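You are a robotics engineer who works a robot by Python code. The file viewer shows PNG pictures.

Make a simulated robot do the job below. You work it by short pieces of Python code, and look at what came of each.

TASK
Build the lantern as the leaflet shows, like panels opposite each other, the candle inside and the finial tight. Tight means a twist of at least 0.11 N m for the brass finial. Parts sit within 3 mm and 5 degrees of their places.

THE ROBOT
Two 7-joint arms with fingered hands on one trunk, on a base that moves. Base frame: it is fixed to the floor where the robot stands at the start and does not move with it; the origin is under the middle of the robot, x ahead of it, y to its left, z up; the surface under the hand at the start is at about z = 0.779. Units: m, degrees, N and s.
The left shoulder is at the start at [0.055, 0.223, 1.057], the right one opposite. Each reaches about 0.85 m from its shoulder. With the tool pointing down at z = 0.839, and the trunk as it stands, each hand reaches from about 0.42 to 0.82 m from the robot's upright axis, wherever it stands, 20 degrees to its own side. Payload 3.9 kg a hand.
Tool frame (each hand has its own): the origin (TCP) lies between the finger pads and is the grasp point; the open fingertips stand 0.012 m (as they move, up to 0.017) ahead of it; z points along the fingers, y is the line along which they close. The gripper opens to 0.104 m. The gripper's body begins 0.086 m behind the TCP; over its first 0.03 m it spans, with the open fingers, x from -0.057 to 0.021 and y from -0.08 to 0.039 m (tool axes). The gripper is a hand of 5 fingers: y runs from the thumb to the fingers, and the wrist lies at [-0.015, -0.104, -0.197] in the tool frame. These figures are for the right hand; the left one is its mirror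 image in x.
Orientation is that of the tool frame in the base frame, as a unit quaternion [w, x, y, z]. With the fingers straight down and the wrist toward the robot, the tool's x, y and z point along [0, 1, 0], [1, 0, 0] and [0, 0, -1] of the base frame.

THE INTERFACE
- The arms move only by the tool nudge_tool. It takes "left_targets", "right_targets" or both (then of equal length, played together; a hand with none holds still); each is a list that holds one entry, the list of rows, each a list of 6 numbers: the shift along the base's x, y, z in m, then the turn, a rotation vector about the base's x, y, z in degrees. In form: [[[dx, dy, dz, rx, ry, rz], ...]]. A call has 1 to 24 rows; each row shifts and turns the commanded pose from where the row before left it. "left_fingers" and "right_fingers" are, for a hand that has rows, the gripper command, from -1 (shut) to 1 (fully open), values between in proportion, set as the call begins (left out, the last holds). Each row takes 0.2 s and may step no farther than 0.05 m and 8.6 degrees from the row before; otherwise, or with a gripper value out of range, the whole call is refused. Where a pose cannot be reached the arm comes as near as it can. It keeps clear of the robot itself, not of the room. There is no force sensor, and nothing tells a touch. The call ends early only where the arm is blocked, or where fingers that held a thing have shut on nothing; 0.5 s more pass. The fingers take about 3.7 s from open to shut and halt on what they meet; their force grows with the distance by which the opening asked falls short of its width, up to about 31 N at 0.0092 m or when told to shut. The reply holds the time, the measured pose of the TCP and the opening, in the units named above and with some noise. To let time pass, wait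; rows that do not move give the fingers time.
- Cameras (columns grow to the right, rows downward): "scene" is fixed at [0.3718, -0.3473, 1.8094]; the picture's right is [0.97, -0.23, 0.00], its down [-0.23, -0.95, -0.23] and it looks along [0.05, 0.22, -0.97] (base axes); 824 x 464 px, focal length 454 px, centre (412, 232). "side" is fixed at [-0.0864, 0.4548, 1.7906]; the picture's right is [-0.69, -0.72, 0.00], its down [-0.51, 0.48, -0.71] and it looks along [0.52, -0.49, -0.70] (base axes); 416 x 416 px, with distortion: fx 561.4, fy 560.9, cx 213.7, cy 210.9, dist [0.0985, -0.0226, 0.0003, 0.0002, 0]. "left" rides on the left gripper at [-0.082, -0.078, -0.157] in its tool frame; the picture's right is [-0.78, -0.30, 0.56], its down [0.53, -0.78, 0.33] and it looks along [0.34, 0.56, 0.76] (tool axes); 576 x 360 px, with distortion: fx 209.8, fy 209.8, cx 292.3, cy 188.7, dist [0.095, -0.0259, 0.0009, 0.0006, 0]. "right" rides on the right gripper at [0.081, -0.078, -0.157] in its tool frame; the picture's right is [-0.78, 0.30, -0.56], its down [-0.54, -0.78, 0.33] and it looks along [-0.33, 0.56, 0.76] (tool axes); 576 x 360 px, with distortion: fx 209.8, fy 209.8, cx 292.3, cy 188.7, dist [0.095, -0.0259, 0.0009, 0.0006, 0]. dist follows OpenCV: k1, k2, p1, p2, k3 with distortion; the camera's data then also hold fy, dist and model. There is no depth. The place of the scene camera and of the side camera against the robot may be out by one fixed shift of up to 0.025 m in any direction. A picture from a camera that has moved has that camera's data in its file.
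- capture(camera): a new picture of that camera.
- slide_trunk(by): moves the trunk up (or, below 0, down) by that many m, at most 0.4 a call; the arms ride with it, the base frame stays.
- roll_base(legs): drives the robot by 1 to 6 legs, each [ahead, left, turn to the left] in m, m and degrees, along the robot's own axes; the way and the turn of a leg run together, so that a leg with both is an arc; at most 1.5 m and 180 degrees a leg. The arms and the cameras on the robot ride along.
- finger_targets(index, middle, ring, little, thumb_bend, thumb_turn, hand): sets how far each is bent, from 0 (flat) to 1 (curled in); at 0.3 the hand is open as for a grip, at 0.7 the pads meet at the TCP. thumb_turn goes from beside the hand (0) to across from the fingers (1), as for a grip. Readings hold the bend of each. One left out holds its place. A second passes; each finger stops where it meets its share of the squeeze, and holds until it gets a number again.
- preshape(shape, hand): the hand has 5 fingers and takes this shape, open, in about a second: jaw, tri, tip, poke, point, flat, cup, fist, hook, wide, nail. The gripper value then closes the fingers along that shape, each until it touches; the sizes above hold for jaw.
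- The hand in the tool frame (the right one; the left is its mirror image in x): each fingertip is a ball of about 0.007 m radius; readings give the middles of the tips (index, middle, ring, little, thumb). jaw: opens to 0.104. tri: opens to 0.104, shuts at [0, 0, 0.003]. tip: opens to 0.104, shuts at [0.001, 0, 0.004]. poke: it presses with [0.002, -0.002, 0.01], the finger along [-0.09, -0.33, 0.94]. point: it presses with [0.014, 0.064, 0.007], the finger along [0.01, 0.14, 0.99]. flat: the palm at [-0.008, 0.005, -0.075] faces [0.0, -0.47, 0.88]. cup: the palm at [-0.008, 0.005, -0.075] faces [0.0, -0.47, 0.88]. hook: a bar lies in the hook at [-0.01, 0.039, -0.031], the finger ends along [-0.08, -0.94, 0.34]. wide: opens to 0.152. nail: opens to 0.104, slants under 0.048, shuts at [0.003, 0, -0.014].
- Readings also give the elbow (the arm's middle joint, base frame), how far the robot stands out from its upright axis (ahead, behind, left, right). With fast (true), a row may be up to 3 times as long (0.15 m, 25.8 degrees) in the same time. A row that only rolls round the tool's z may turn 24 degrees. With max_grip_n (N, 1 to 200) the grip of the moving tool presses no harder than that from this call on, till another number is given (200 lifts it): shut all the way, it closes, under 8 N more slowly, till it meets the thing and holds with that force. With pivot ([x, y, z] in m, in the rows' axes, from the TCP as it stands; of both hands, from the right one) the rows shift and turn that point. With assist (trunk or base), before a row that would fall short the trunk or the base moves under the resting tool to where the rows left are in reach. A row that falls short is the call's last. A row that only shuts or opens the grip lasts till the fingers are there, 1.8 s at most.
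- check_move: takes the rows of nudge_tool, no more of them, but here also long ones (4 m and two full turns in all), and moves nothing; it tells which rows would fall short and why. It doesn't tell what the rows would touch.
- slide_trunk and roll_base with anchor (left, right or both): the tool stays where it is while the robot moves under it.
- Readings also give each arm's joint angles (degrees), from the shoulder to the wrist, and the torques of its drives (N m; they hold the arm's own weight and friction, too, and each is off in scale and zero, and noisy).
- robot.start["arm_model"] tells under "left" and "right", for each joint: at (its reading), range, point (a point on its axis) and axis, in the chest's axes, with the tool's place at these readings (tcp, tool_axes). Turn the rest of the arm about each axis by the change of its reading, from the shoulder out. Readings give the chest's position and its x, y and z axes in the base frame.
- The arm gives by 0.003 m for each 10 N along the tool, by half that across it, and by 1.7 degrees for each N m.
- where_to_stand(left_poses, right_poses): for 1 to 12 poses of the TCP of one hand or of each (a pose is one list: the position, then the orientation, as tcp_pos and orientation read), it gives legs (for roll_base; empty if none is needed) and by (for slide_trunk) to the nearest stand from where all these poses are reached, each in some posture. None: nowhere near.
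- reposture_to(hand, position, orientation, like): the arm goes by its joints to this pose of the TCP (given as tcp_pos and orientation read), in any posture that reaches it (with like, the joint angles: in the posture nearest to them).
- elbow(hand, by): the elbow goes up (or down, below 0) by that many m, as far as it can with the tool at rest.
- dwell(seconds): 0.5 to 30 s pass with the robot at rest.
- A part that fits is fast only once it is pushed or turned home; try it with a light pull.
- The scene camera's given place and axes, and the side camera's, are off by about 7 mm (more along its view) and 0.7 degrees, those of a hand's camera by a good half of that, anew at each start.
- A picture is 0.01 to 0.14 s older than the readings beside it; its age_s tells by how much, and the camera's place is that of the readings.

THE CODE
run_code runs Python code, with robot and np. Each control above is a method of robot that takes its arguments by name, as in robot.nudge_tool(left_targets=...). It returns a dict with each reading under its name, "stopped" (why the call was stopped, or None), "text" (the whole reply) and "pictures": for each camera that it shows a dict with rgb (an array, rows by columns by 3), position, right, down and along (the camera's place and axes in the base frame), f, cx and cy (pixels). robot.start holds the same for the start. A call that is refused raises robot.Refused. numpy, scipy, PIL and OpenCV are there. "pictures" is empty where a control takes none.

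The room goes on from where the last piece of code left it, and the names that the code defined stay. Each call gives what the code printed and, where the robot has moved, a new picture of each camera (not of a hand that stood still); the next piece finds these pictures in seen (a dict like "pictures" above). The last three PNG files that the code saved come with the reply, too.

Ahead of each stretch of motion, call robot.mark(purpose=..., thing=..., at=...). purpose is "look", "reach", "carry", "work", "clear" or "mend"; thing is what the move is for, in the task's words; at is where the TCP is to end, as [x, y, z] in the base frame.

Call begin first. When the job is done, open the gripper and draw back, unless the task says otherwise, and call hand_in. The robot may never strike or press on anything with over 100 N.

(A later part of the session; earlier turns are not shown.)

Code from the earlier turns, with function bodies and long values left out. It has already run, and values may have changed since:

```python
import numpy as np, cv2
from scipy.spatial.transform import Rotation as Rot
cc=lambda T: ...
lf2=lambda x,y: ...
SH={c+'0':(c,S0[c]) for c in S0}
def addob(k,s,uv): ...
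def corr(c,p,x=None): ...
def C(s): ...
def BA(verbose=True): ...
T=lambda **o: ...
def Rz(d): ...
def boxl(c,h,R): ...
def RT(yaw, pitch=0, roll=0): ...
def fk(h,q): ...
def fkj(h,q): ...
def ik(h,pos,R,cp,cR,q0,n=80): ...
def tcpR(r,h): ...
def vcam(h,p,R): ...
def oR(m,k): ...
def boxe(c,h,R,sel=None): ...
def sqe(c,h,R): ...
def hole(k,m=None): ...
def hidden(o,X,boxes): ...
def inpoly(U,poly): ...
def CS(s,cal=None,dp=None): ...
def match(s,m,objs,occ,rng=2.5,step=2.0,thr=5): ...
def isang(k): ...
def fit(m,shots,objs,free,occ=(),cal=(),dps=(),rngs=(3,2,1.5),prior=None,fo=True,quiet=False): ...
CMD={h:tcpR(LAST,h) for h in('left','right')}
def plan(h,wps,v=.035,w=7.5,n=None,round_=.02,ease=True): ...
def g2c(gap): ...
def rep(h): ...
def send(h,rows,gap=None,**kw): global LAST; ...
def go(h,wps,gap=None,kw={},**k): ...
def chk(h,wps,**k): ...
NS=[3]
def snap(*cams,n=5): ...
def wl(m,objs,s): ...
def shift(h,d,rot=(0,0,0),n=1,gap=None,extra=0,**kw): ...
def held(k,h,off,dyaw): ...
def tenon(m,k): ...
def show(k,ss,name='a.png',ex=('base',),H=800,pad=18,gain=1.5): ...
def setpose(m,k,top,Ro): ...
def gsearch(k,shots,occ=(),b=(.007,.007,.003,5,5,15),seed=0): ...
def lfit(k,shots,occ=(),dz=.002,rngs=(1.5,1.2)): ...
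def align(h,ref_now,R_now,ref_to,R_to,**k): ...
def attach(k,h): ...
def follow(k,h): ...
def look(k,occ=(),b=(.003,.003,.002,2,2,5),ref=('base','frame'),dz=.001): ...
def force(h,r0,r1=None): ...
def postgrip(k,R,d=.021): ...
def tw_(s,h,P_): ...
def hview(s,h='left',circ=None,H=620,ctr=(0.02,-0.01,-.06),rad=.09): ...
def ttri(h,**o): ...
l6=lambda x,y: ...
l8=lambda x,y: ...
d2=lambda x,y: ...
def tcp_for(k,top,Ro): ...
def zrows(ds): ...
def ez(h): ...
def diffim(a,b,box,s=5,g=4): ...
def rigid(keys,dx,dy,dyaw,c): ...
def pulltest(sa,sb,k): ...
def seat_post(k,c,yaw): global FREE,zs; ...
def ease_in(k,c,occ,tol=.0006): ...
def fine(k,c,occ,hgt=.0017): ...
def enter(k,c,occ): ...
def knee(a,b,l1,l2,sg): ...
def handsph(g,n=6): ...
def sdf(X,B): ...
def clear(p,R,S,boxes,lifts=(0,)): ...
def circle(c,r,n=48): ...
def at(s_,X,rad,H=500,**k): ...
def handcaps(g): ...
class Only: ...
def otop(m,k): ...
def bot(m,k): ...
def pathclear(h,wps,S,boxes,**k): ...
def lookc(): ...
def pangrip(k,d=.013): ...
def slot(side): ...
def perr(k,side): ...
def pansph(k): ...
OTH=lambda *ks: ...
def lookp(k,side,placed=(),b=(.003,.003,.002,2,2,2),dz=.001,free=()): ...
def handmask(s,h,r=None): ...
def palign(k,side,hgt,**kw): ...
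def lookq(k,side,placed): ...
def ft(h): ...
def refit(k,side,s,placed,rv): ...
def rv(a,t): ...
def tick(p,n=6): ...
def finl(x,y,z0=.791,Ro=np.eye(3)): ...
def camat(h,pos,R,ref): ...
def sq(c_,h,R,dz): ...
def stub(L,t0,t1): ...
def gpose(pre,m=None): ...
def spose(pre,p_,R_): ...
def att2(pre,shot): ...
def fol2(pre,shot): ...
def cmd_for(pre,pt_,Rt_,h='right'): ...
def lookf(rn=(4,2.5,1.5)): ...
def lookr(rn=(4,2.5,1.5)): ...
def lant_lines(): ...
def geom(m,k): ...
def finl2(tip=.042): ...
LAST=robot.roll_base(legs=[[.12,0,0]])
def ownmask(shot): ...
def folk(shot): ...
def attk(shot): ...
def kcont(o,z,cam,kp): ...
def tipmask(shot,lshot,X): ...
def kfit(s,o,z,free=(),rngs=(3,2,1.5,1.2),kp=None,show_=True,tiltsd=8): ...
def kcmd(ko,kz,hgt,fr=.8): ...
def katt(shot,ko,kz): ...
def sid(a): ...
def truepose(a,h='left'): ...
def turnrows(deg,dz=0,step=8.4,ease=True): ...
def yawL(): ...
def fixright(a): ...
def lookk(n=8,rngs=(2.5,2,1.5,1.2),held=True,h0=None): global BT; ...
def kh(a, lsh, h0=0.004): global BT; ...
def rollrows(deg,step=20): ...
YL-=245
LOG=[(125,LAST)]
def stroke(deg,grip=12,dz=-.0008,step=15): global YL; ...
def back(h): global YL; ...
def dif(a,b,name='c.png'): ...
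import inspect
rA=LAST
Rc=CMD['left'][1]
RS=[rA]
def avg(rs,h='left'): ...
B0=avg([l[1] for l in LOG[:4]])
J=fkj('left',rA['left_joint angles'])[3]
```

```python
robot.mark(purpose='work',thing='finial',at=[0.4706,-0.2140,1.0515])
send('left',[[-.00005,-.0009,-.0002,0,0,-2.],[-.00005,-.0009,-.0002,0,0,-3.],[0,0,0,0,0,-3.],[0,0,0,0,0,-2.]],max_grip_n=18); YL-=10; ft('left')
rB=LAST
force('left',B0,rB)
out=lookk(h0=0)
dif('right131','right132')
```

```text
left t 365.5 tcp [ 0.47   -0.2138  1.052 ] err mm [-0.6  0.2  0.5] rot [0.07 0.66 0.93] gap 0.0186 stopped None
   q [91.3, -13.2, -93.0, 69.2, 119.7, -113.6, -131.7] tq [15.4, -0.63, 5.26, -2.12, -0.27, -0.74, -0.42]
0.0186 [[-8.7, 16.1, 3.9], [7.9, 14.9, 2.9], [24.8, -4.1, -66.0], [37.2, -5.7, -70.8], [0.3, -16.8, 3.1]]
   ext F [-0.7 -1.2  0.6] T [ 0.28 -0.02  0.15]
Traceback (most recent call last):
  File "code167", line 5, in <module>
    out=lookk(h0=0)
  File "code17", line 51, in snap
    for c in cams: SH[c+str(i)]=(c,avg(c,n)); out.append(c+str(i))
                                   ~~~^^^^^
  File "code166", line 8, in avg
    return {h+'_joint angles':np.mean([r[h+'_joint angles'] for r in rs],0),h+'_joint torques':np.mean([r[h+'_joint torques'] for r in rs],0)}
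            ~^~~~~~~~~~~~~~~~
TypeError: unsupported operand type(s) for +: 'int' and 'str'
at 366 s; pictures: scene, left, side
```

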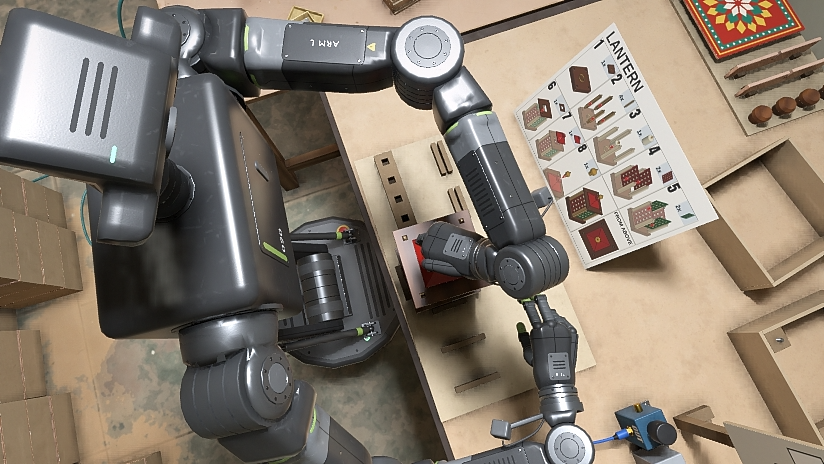

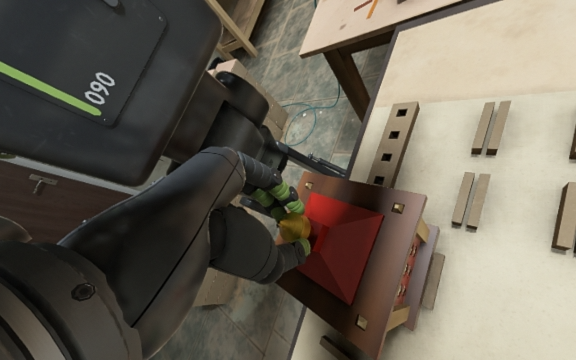

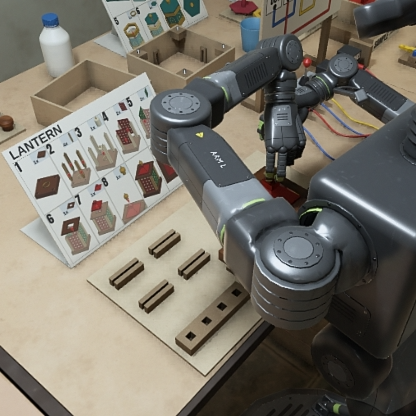

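```python
avgr=avg
import linecache,gc,types
fs=[o for o in gc.get_objects() if isinstance(o,types.FunctionType) and o.__name__=='avg']
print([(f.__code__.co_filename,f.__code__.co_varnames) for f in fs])
c,d=SH['right131']; print(c,type(d))
if hasattr(d,'keys'):
    for k,v in d.items(): print(k,type(v),getattr(v,'shape',None),getattr(v,'dtype',None), v if not hasattr(v,'shape') or v.size<10 else (v.min(),v.max()))
else: print(d.shape,d.dtype,d.min(),d.max())
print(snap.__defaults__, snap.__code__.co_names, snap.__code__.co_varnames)
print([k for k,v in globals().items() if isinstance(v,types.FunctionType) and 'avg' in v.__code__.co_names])
print(list(SH.keys())[-4:])
```

```text
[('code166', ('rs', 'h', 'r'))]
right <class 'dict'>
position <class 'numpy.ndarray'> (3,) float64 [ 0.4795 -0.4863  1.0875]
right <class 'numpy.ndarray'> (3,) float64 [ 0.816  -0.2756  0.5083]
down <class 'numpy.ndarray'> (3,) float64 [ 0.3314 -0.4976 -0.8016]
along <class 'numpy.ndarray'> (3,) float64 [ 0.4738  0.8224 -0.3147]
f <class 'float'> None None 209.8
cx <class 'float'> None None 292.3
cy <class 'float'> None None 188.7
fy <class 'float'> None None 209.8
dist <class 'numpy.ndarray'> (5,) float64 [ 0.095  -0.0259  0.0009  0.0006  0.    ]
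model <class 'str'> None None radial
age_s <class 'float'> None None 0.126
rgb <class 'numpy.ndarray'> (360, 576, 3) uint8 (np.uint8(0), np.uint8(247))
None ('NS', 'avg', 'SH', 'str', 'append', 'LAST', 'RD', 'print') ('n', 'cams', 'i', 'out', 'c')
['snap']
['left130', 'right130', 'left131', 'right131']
at 366 s; pictures: none, as the robot has not moved
```

```python
def avg(c,n):
    ps=[robot.capture(camera=c)['pictures'][c] for _ in range(n)]
    d=dict(ps[-1]); d['rgb']=np.clip(np.mean([p['rgb'].astype(float) for p in ps],0)+.5,0,255).astype(np.uint8)
    for k in ['position','right','down','along']: d[k]=np.mean([np.array(p[k],float) for p in ps],0)
    return d
print(NS)
out=lookk(h0=0)
k=[k for k in SH if k.startswith('right')][-1]; print(k)
dif('right131',k)
```

```text
[133]
shots ['left133', 'right133']
base [0. 0.] 0.0  frame [-0.7  0.6] -1.79  roof [-0.8  0.6] -3.49 lift -0.02
finial bottom rel boss [-0.14  0.19  0.1 ] lean xy deg [ 0.1 -0. ] sd [0.13 0.27 0.1  0.29 0.52] [45, 55] {}
in hand [-0.2  0.1 23.6] [0.6 0.6]
true tcp - cmd [-0.7  1.3  1. ] tcp above boss 23.72
right133
at 366 s; pictures: a.png, c.png
```

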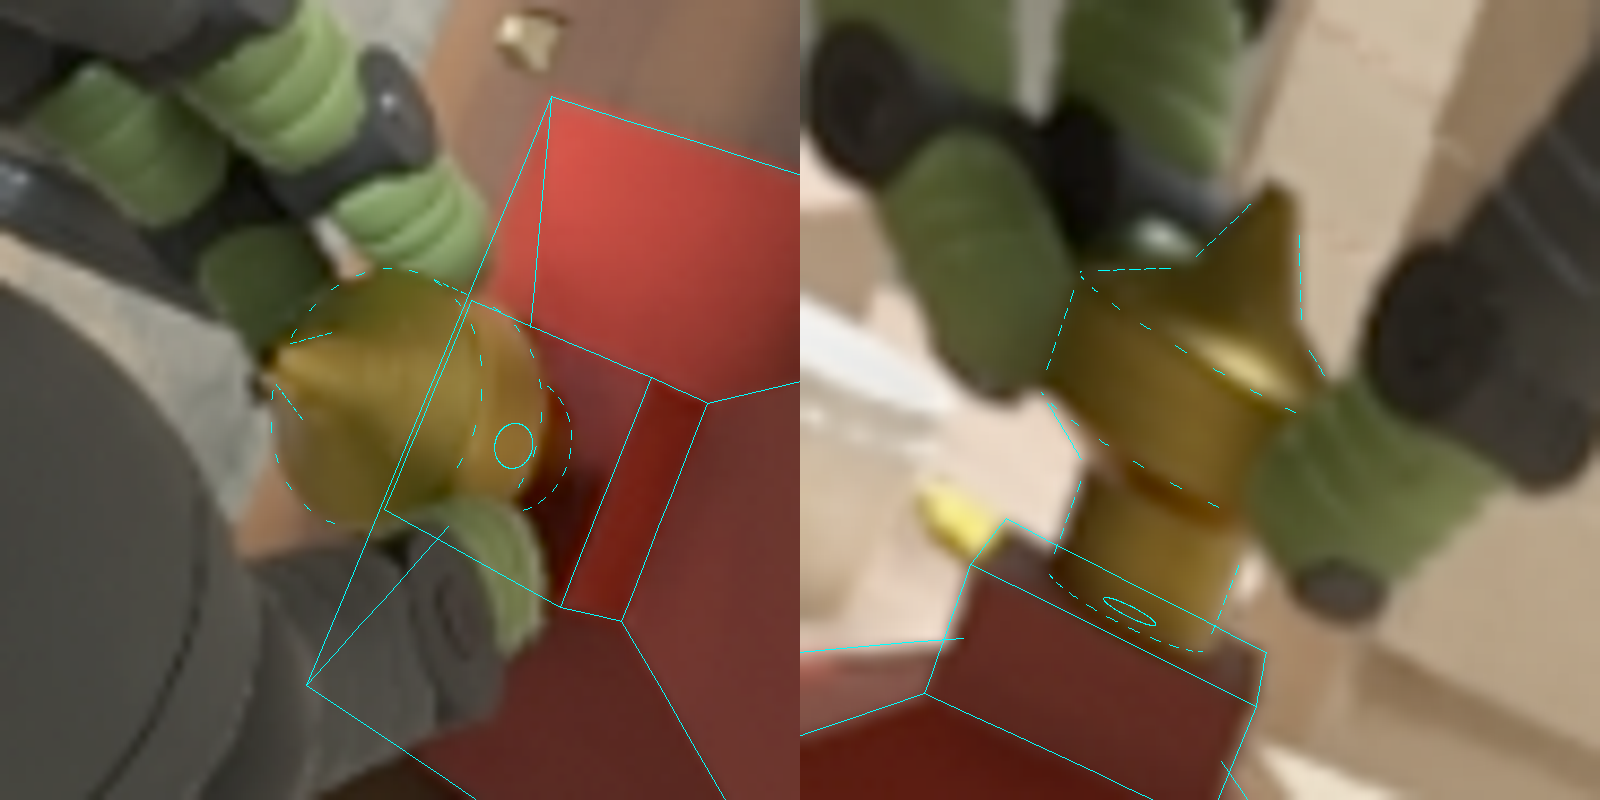

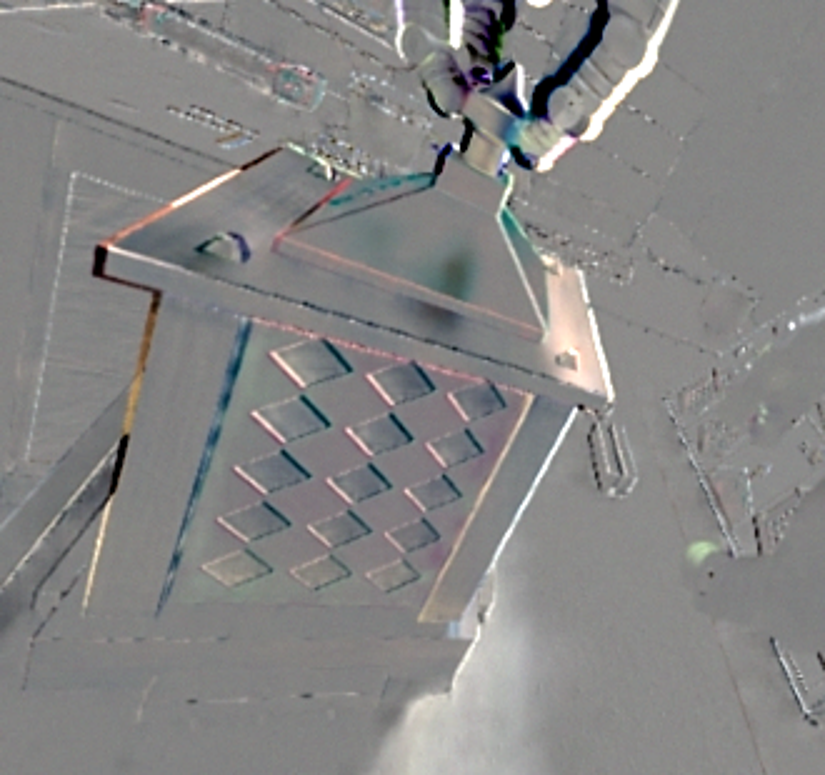

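```python
robot.mark(purpose='work',thing='finial',at=[0.4710,-0.2142,1.0512])
send('left',[[.0002,-.0001,-.00015,0,0,-2.],[.0002,-.0001,-.00015,0,0,-3.5],[0,0,0,0,0,-3.5],[0,0,0,0,0,-3.],[0,0,0,0,0,-2.]],max_grip_n=24); YL-=14; ft('left')
rC=LAST
force('left',B0,rC)
out=lookk(h0=0)
k=[k for k in SH if k.startswith('right')][-1]; print(k)
dif('right133',k)
```

```text
left t 366.8 tcp [ 0.4705 -0.2138  1.0521] err mm [-0.5  0.4  0.9] rot [0.29 0.58 1.45] gap 0.0176 stopped None
   q [94.5, -15.8, -96.1, 69.9, 118.1, -115.7, -143.6] tq [14.61, -0.62, 4.7, -2.04, -0.41, -1.05, -0.35]
0.0176 [[-9.1, 16.5, 3.8], [9.3, 14.2, 3.2], [24.8, -4.1, -66.0], [37.2, -5.7, -70.8], [-1.7, -17.5, 2.3]]
   ext F [-0.9 -2.2  1.7] T [ 0.04 -0.03  0.23]
shots ['left134', 'right134']
base [0. 0.] 0.0  frame [1.4 0.9] -2.72  roof [1.5 0.7] -4.35 lift 0.02
finial bottom rel boss [-0.11  0.62  0.23] lean xy deg [ 1.3 -1.3] sd [0.15 0.25 0.1  0.36 0.49] [43, 45] {}
in hand [-2.2  0.9 23. ] [ 0.1 -1.1]
true tcp - cmd [-0.   0.   0.9] tcp above boss 23.27
right134
at 367 s; pictures: scene, left, side, a.png, c.png
```

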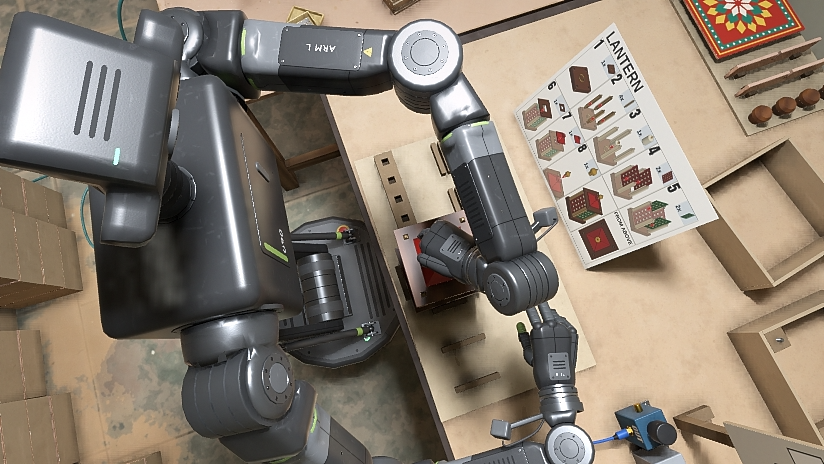

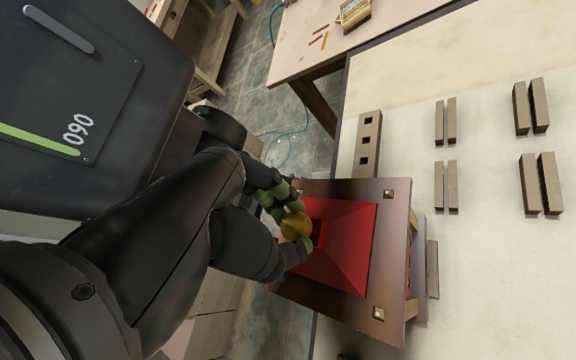

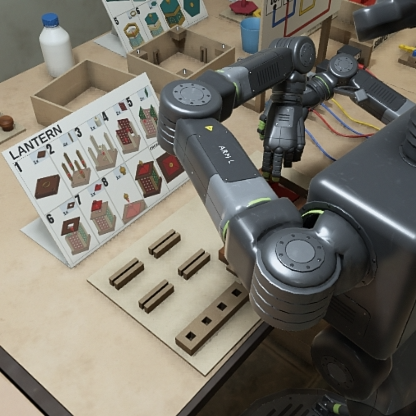

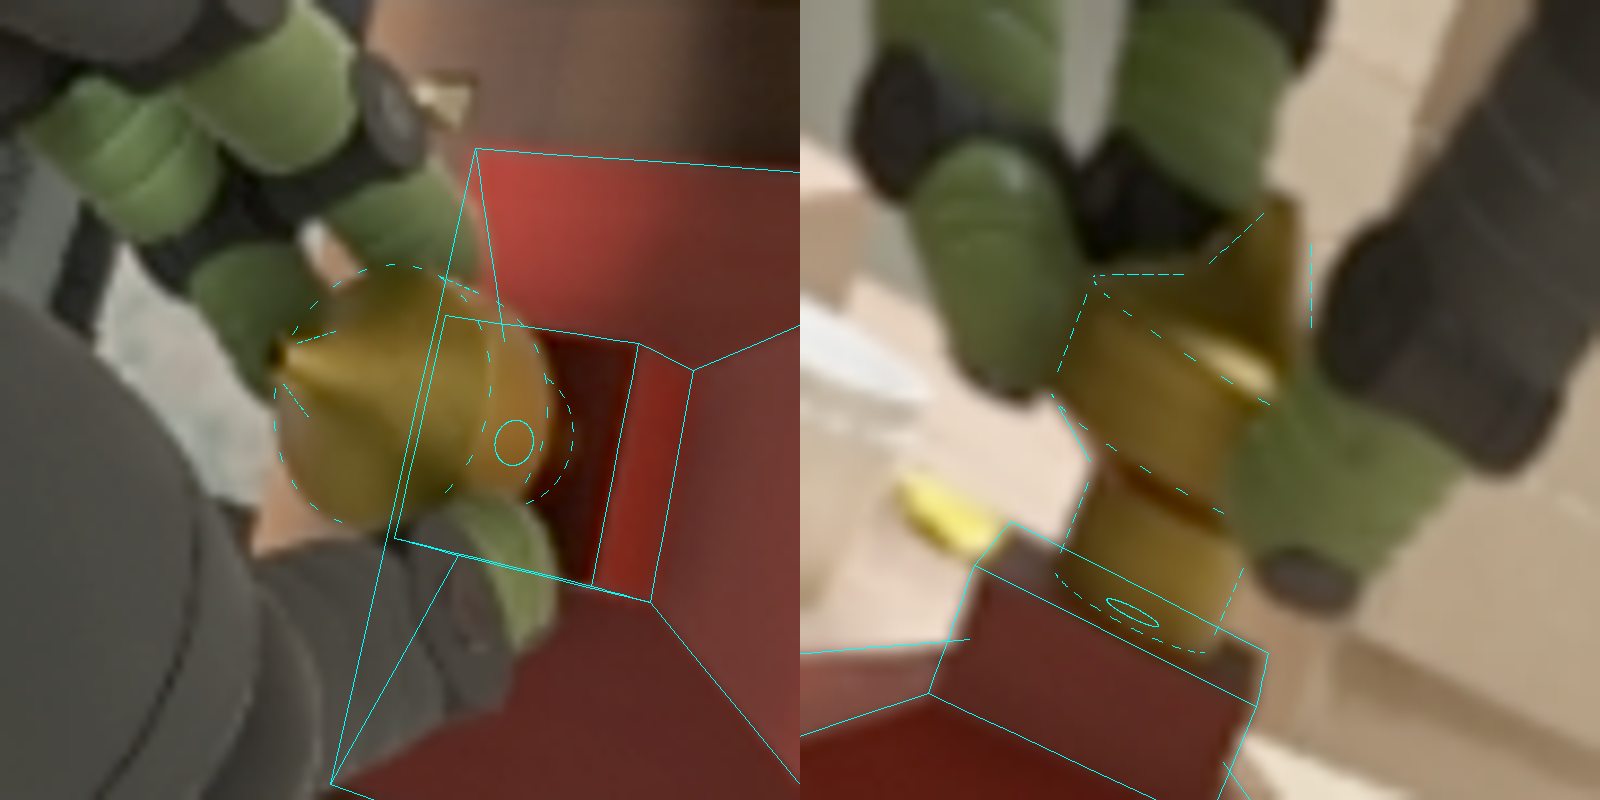

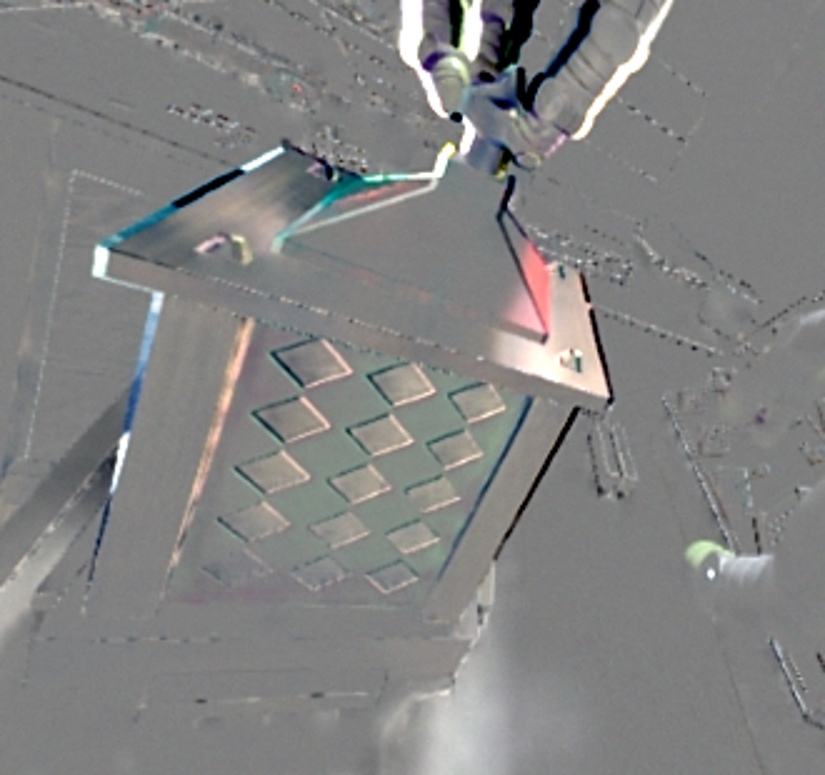

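```python
robot.mark(purpose='work',thing='finial',at=[0.4710,-0.2142,1.0512])
send('left',[[0,0,0,0,0,1.5],[0,0,0,0,0,2.],[0,0,0,0,0,2.],[0,0,0,0,0,1.3]]); YL+=6.8; ft('left')
rD=LAST
force('left',B0,rD); force('left',rD,rC)
out=lookk(h0=0)
k=[k for k in SH if k.startswith('right')][-1]; print(k)
dif('right134',k)
```

```text
left t 367.8 tcp [ 0.4703 -0.2135  1.0517] err mm [-0.7  0.7  0.5] rot [0.47 0.68 0.53] gap 0.0175 stopped None
   q [94.4, -15.1, -96.6, 69.2, 120.5, -113.9, -139.1] tq [14.1, -0.19, 4.35, -2.37, -0.33, -0.46, -0.33]
0.0175 [[-9.1, 16.5, 3.8], [10.1, 14.3, 3.4], [24.8, -4.1, -66.0], [37.2, -5.7, -70.8], [0.2, -17.0, 2.8]]
   ext F [-1.  -1.5  4.1] T [ 0.23 -0.21 -0.04]
   ext F [ 0.3 -0.6 -2.4] T [-0.18  0.17  0.25]
shots ['left135', 'right135']
base [0. 0.] 0.0  frame [0.3 1.5] -1.85  roof [0.4 1.5] -3.45 lift 0.04
finial bottom rel boss [-0.1   0.42  0.11] lean xy deg [ 0.4 -0.3] sd [0.13 0.23 0.1  0.29 0.48] [47, 53] {}
in hand [-1.4  0.7 23.2] [0.1 0.4]
true tcp - cmd [-0.6  1.1  1. ] tcp above boss 23.33
right135
at 368 s; pictures: scene, left, side, a.png, c.png
```

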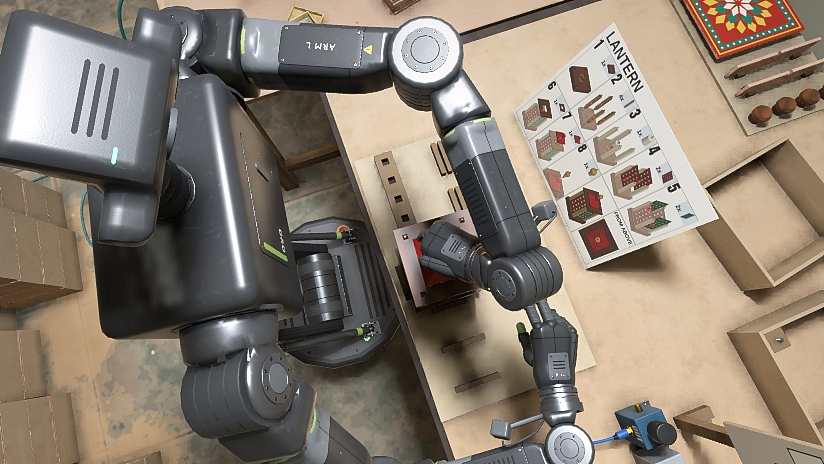

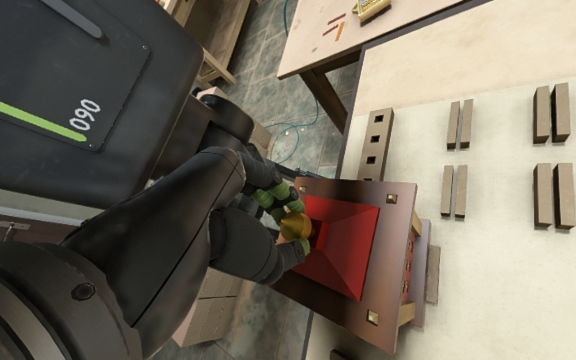

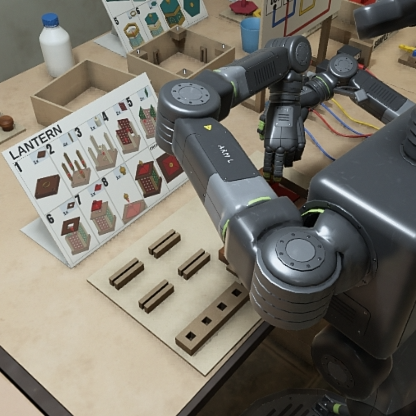

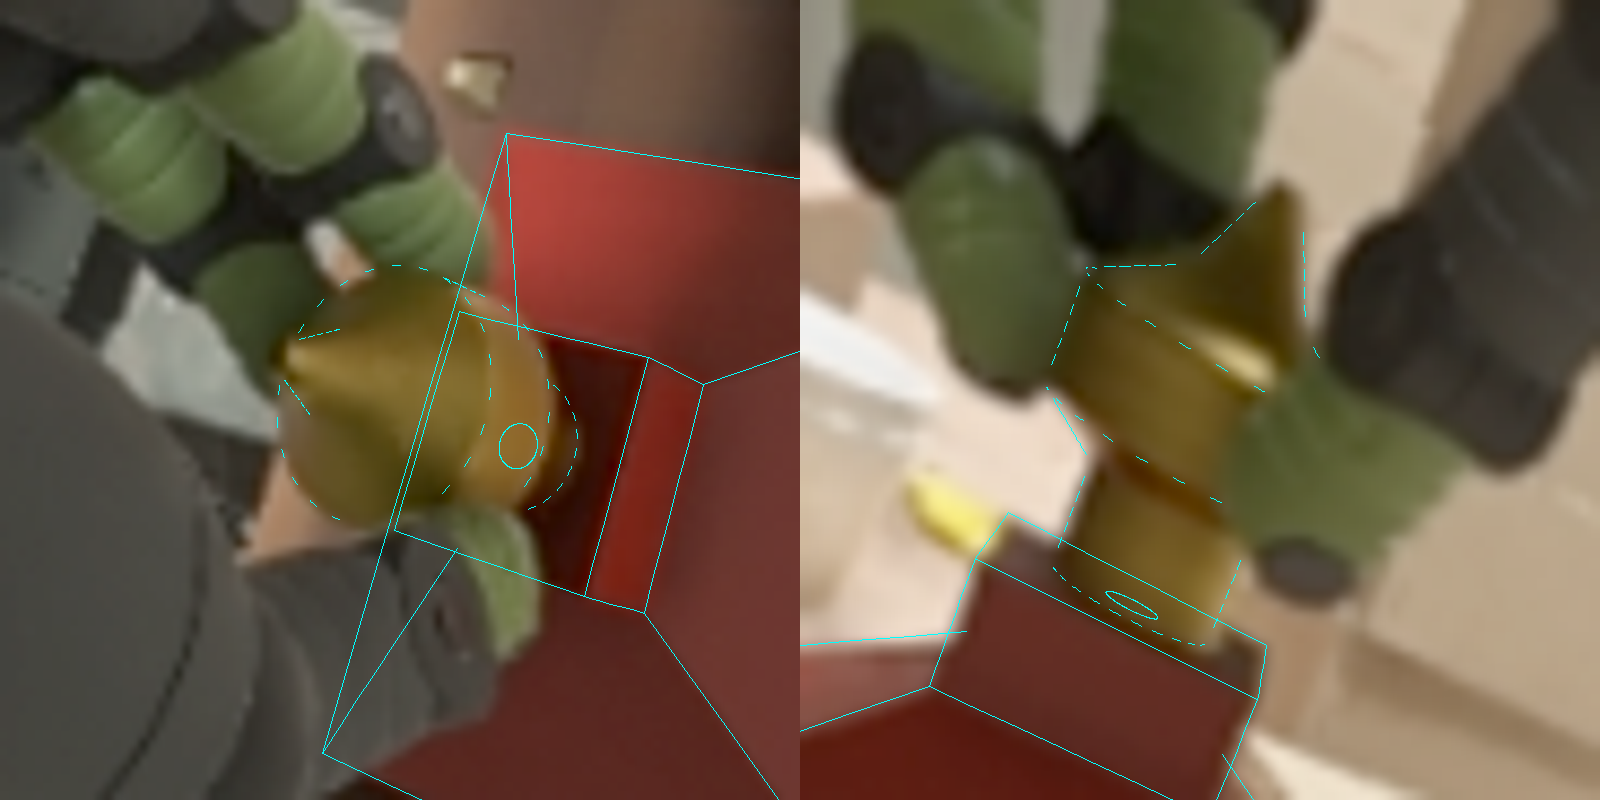

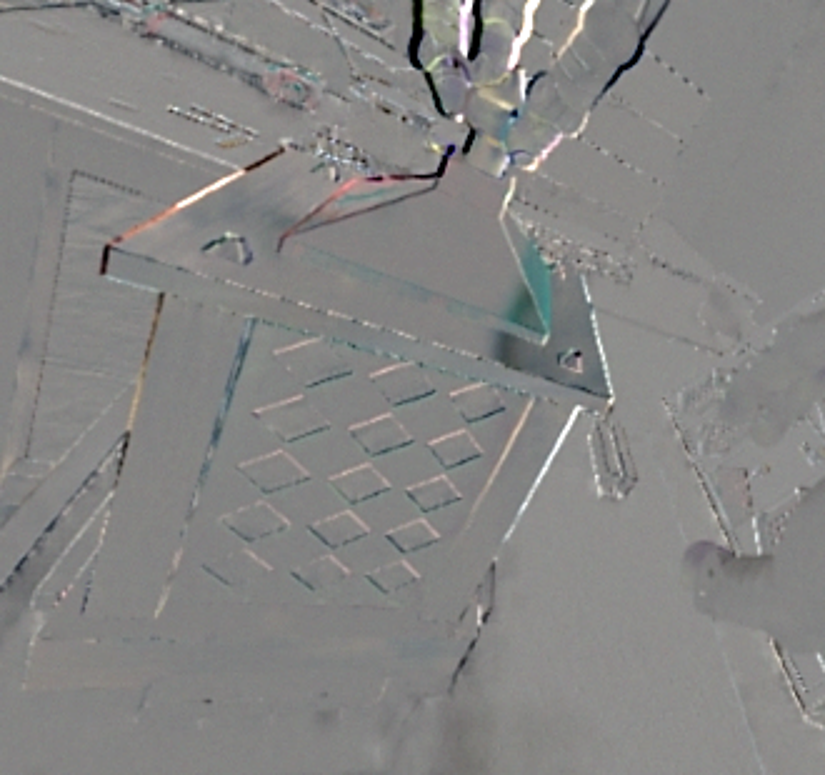

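```python
robot.mark(purpose='work',thing='roof',at=[0.4708,-0.2153,1.0525])
send('left',[[0,-.0002,.0005,0,0,0],[-.0001,-.0003,.0005,0,0,.4],[-.0001,-.0003,.0003,0,0,1.],[0,-.0003,0,0,0,1.],[0,0,0,0,0,.7]],max_grip_n=6); YL+=3.1; ft('left')
rE=LAST
force('left',B0,rE); force('left',rE,rC)
out=lookk(h0=0)
k=[k for k in SH if k.startswith('right')][-1]; print(k)
dif('right135',k)
```

```text
left t 369.1 tcp [ 0.4697 -0.2151  1.0523] err mm [-1.1  0.2 -0.2] rot [0.14 0.56 0.26] gap 0.0186 stopped None
   q [94.1, -14.6, -96.1, 69.0, 121.2, -113.2, -136.7] tq [16.15, 0.65, 5.14, -2.79, -0.56, -1.02, -0.03]
0.0186 [[-7.8, 17.5, 4.0], [9.0, 14.0, 3.3], [24.8, -4.1, -66.0], [37.2, -5.7, -70.8], [5.3, -15.7, 2.5]]
   ext F [-2.2 -2.2 -1. ] T [ 0.16  0.04 -0.13]
   ext F [ 1.4 -0.   2.7] T [-0.15 -0.06  0.36]
shots ['left136', 'right136']
base [0. 0.] 0.0  frame [3.9 2.6] 0.2  roof [4.7 2.6] 0.22 lift 0.18
finial bottom rel boss [-0.    0.25 -0.57] lean xy deg [ 0.1 -0.2] sd [0.13 0.19 0.12 0.28 0.43] [50, 50] {}
in hand [-6.6 -1.9 23.9] [0.4 0.6]
true tcp - cmd [-1.2  1.3 -0.1] tcp above boss 23.39
right136
at 369 s; pictures: scene, side, a.png, c.png
```

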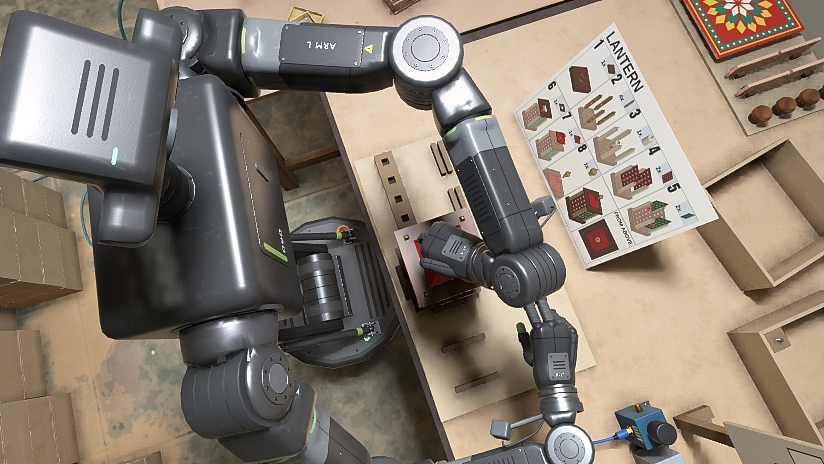

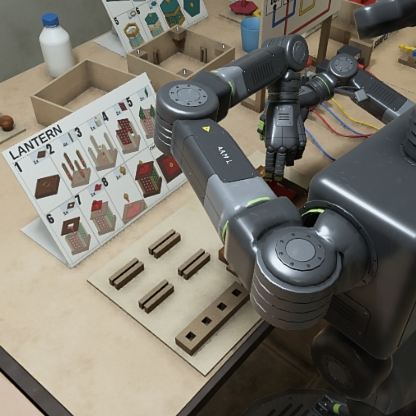

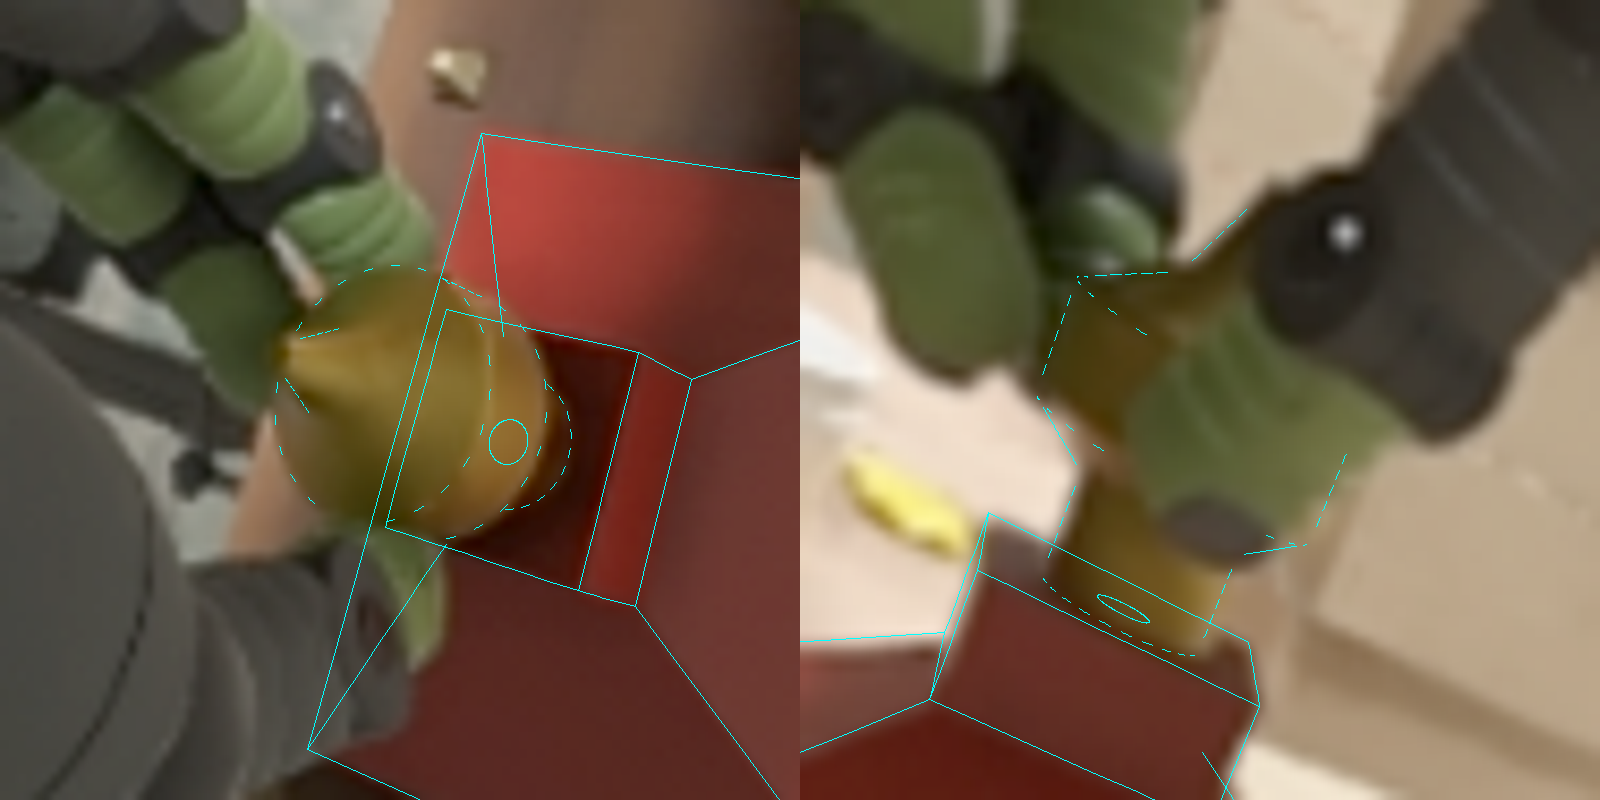

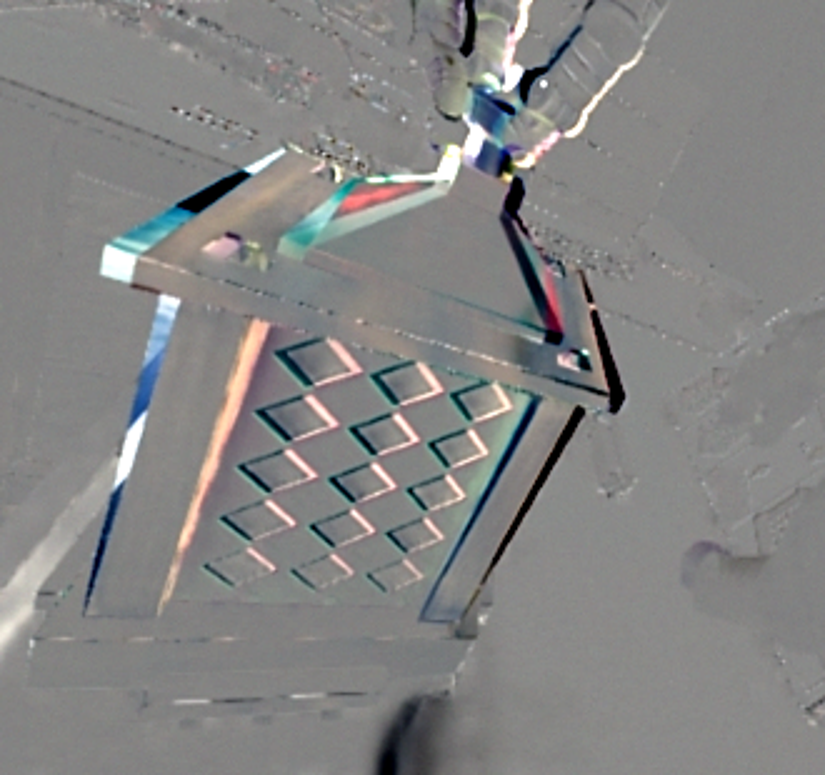

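```python
robot.mark(purpose='mend',thing='roof',at=[0.4661,-0.2177,1.0523])
send('left',[[-.0047*a,-.0024*a,-.0002*a,0,0,0] for a in (.15,.25,.25,.22,.13)]); ft('left')
rF=LAST
force('left',B0,rF)
out=lookk(h0=0)
k=[k for k in SH if k.startswith('right')][-1]; print(k)
dif('right130',k)
```

```text
left t 370.3 tcp [ 0.4655 -0.2176  1.0532] err mm [-0.6  0.1  0.9] rot [0.14 0.56 0.26] gap 0.0181 stopped None
   q [94.0, -14.9, -95.9, 69.5, 121.3, -112.9, -135.8] tq [14.99, 0.78, 5.05, -2.37, -0.37, -0.93, -0.06]
0.0181 [[-8.4, 15.8, 4.0], [9.1, 12.8, 3.4], [24.8, -4.1, -66.0], [37.2, -5.7, -70.8], [-0.2, -17.8, 3.1]]
   ext F [-0.8 -3.2  0.5] T [ 0.34  0.04 -0.18]
shots ['left137', 'right137']
base [0. 0.] 0.0  frame [4.  2.9] 0.23  roof [4.8 3. ] 0.2 lift 0.13
finial bottom rel boss [-0.15 -0.52 -0.19] lean xy deg [1.5 2.2] sd [0.15 0.22 0.11 0.36 0.46] [48, 45] {}
in hand [-10.9  -3.   23.4] [-2.3  1.2]
true tcp - cmd [-0.4  1.  -0. ] tcp above boss 23.34
right137
at 370 s; pictures: scene, left, side, a.png, c.png
```

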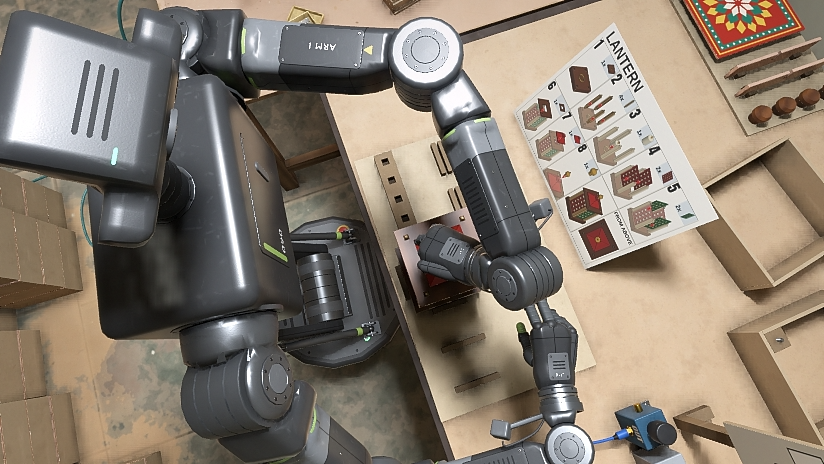

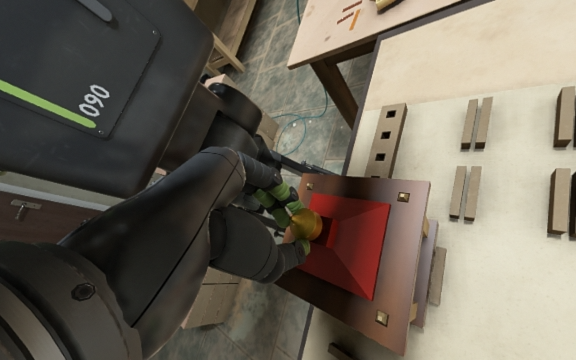

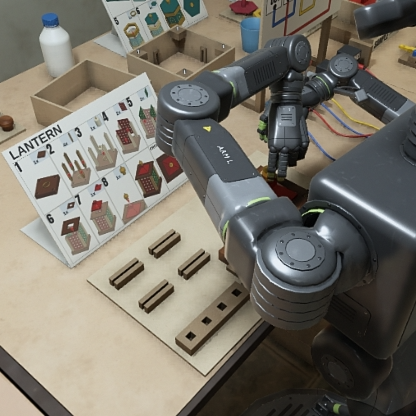

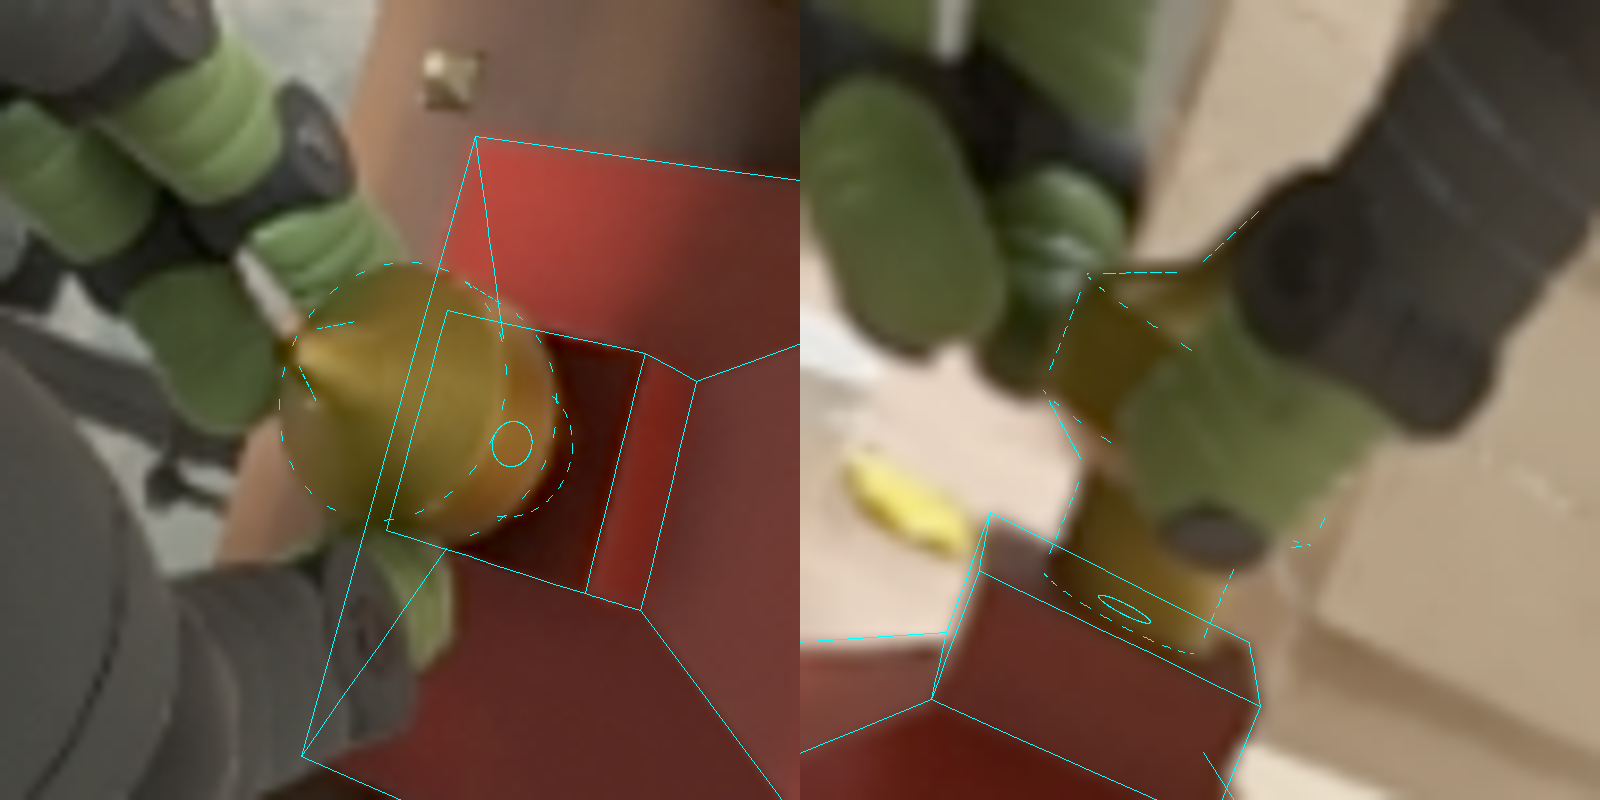

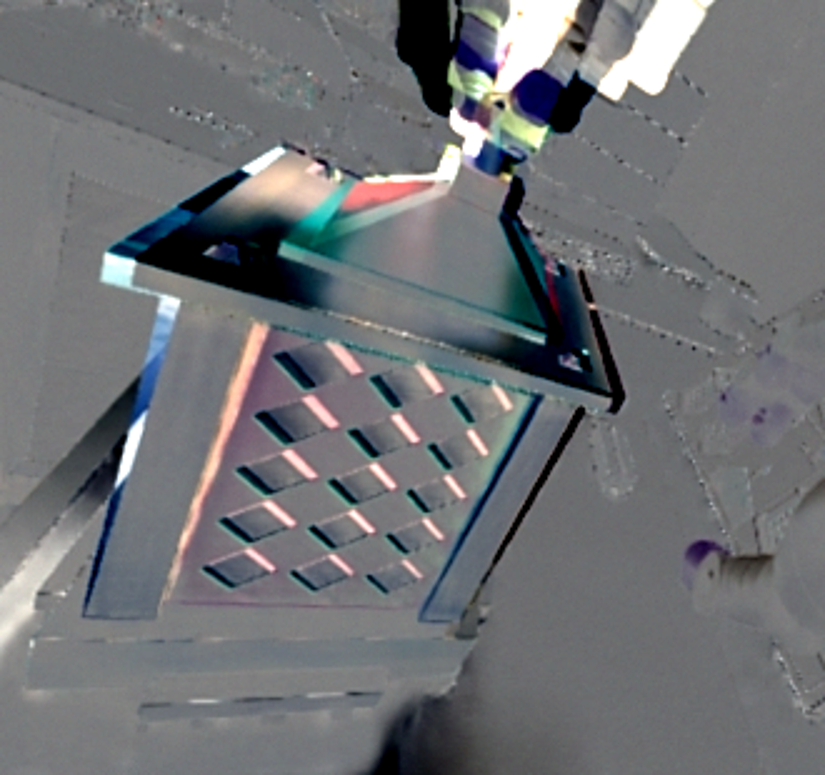

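```python
robot.mark(purpose='mend',thing='finial',at=[0.4661,-0.2177,1.0523])
send('left',[[0.]*6],gap=.042); ft('left')
rG=LAST
force('left',rG,rF); force('left',rG,rE); force('left',rG,rD); force('left',rG,rC)
out=lookk(h0=0)
k=[k for k in SH if k.startswith('right')][-1]; print(k)
dif('right130',k)
```

```text
left t 372.1 tcp [ 0.466  -0.2173  1.053 ] err mm [-0.1  0.4  0.7] rot [0.35 0.65 0.41] gap 0.0422 stopped None
   q [93.9, -15.0, -95.9, 69.4, 121.3, -112.9, -135.8] tq [16.17, -0.56, 5.54, -2.57, -0.02, -0.93, -0.15]
0.0422 [[-9.1, 28.0, 4.3], [8.6, 27.3, 4.1], [24.6, -6.4, -55.5], [36.2, -7.7, -63.3], [-0.4, -29.5, 3.3]]
   ext F [ 0.  -2.7  2.3] T [ 0.32  0.18 -0.1 ]
   ext F [-1.4 -1.6  0.8] T [ 0.15  0.17 -0.05]
   ext F [-0.3 -1.   5.9] T [ 0.21 -0.07  0.05]
   ext F [-0.2 -1.6  3.5] T [0.01 0.1  0.33]
shots ['left138', 'right138']
base [0. 0.] 0.0  frame [1.  1.4] -0.18  roof [1.7 1.4] -0.26 lift -0.09
finial bottom rel boss [0.05 0.35 0.22] lean xy deg [ 0.2 -0.6] sd [0.13 0.19 0.08 0.29 0.41] [58, 59] {}
in hand [-8.  -1.3 23.4] [0.6 0.2]
true tcp - cmd [-0.1  1.2  0.1] tcp above boss 23.63
right138
at 372 s; pictures: scene, left, side, a.png, c.png
```

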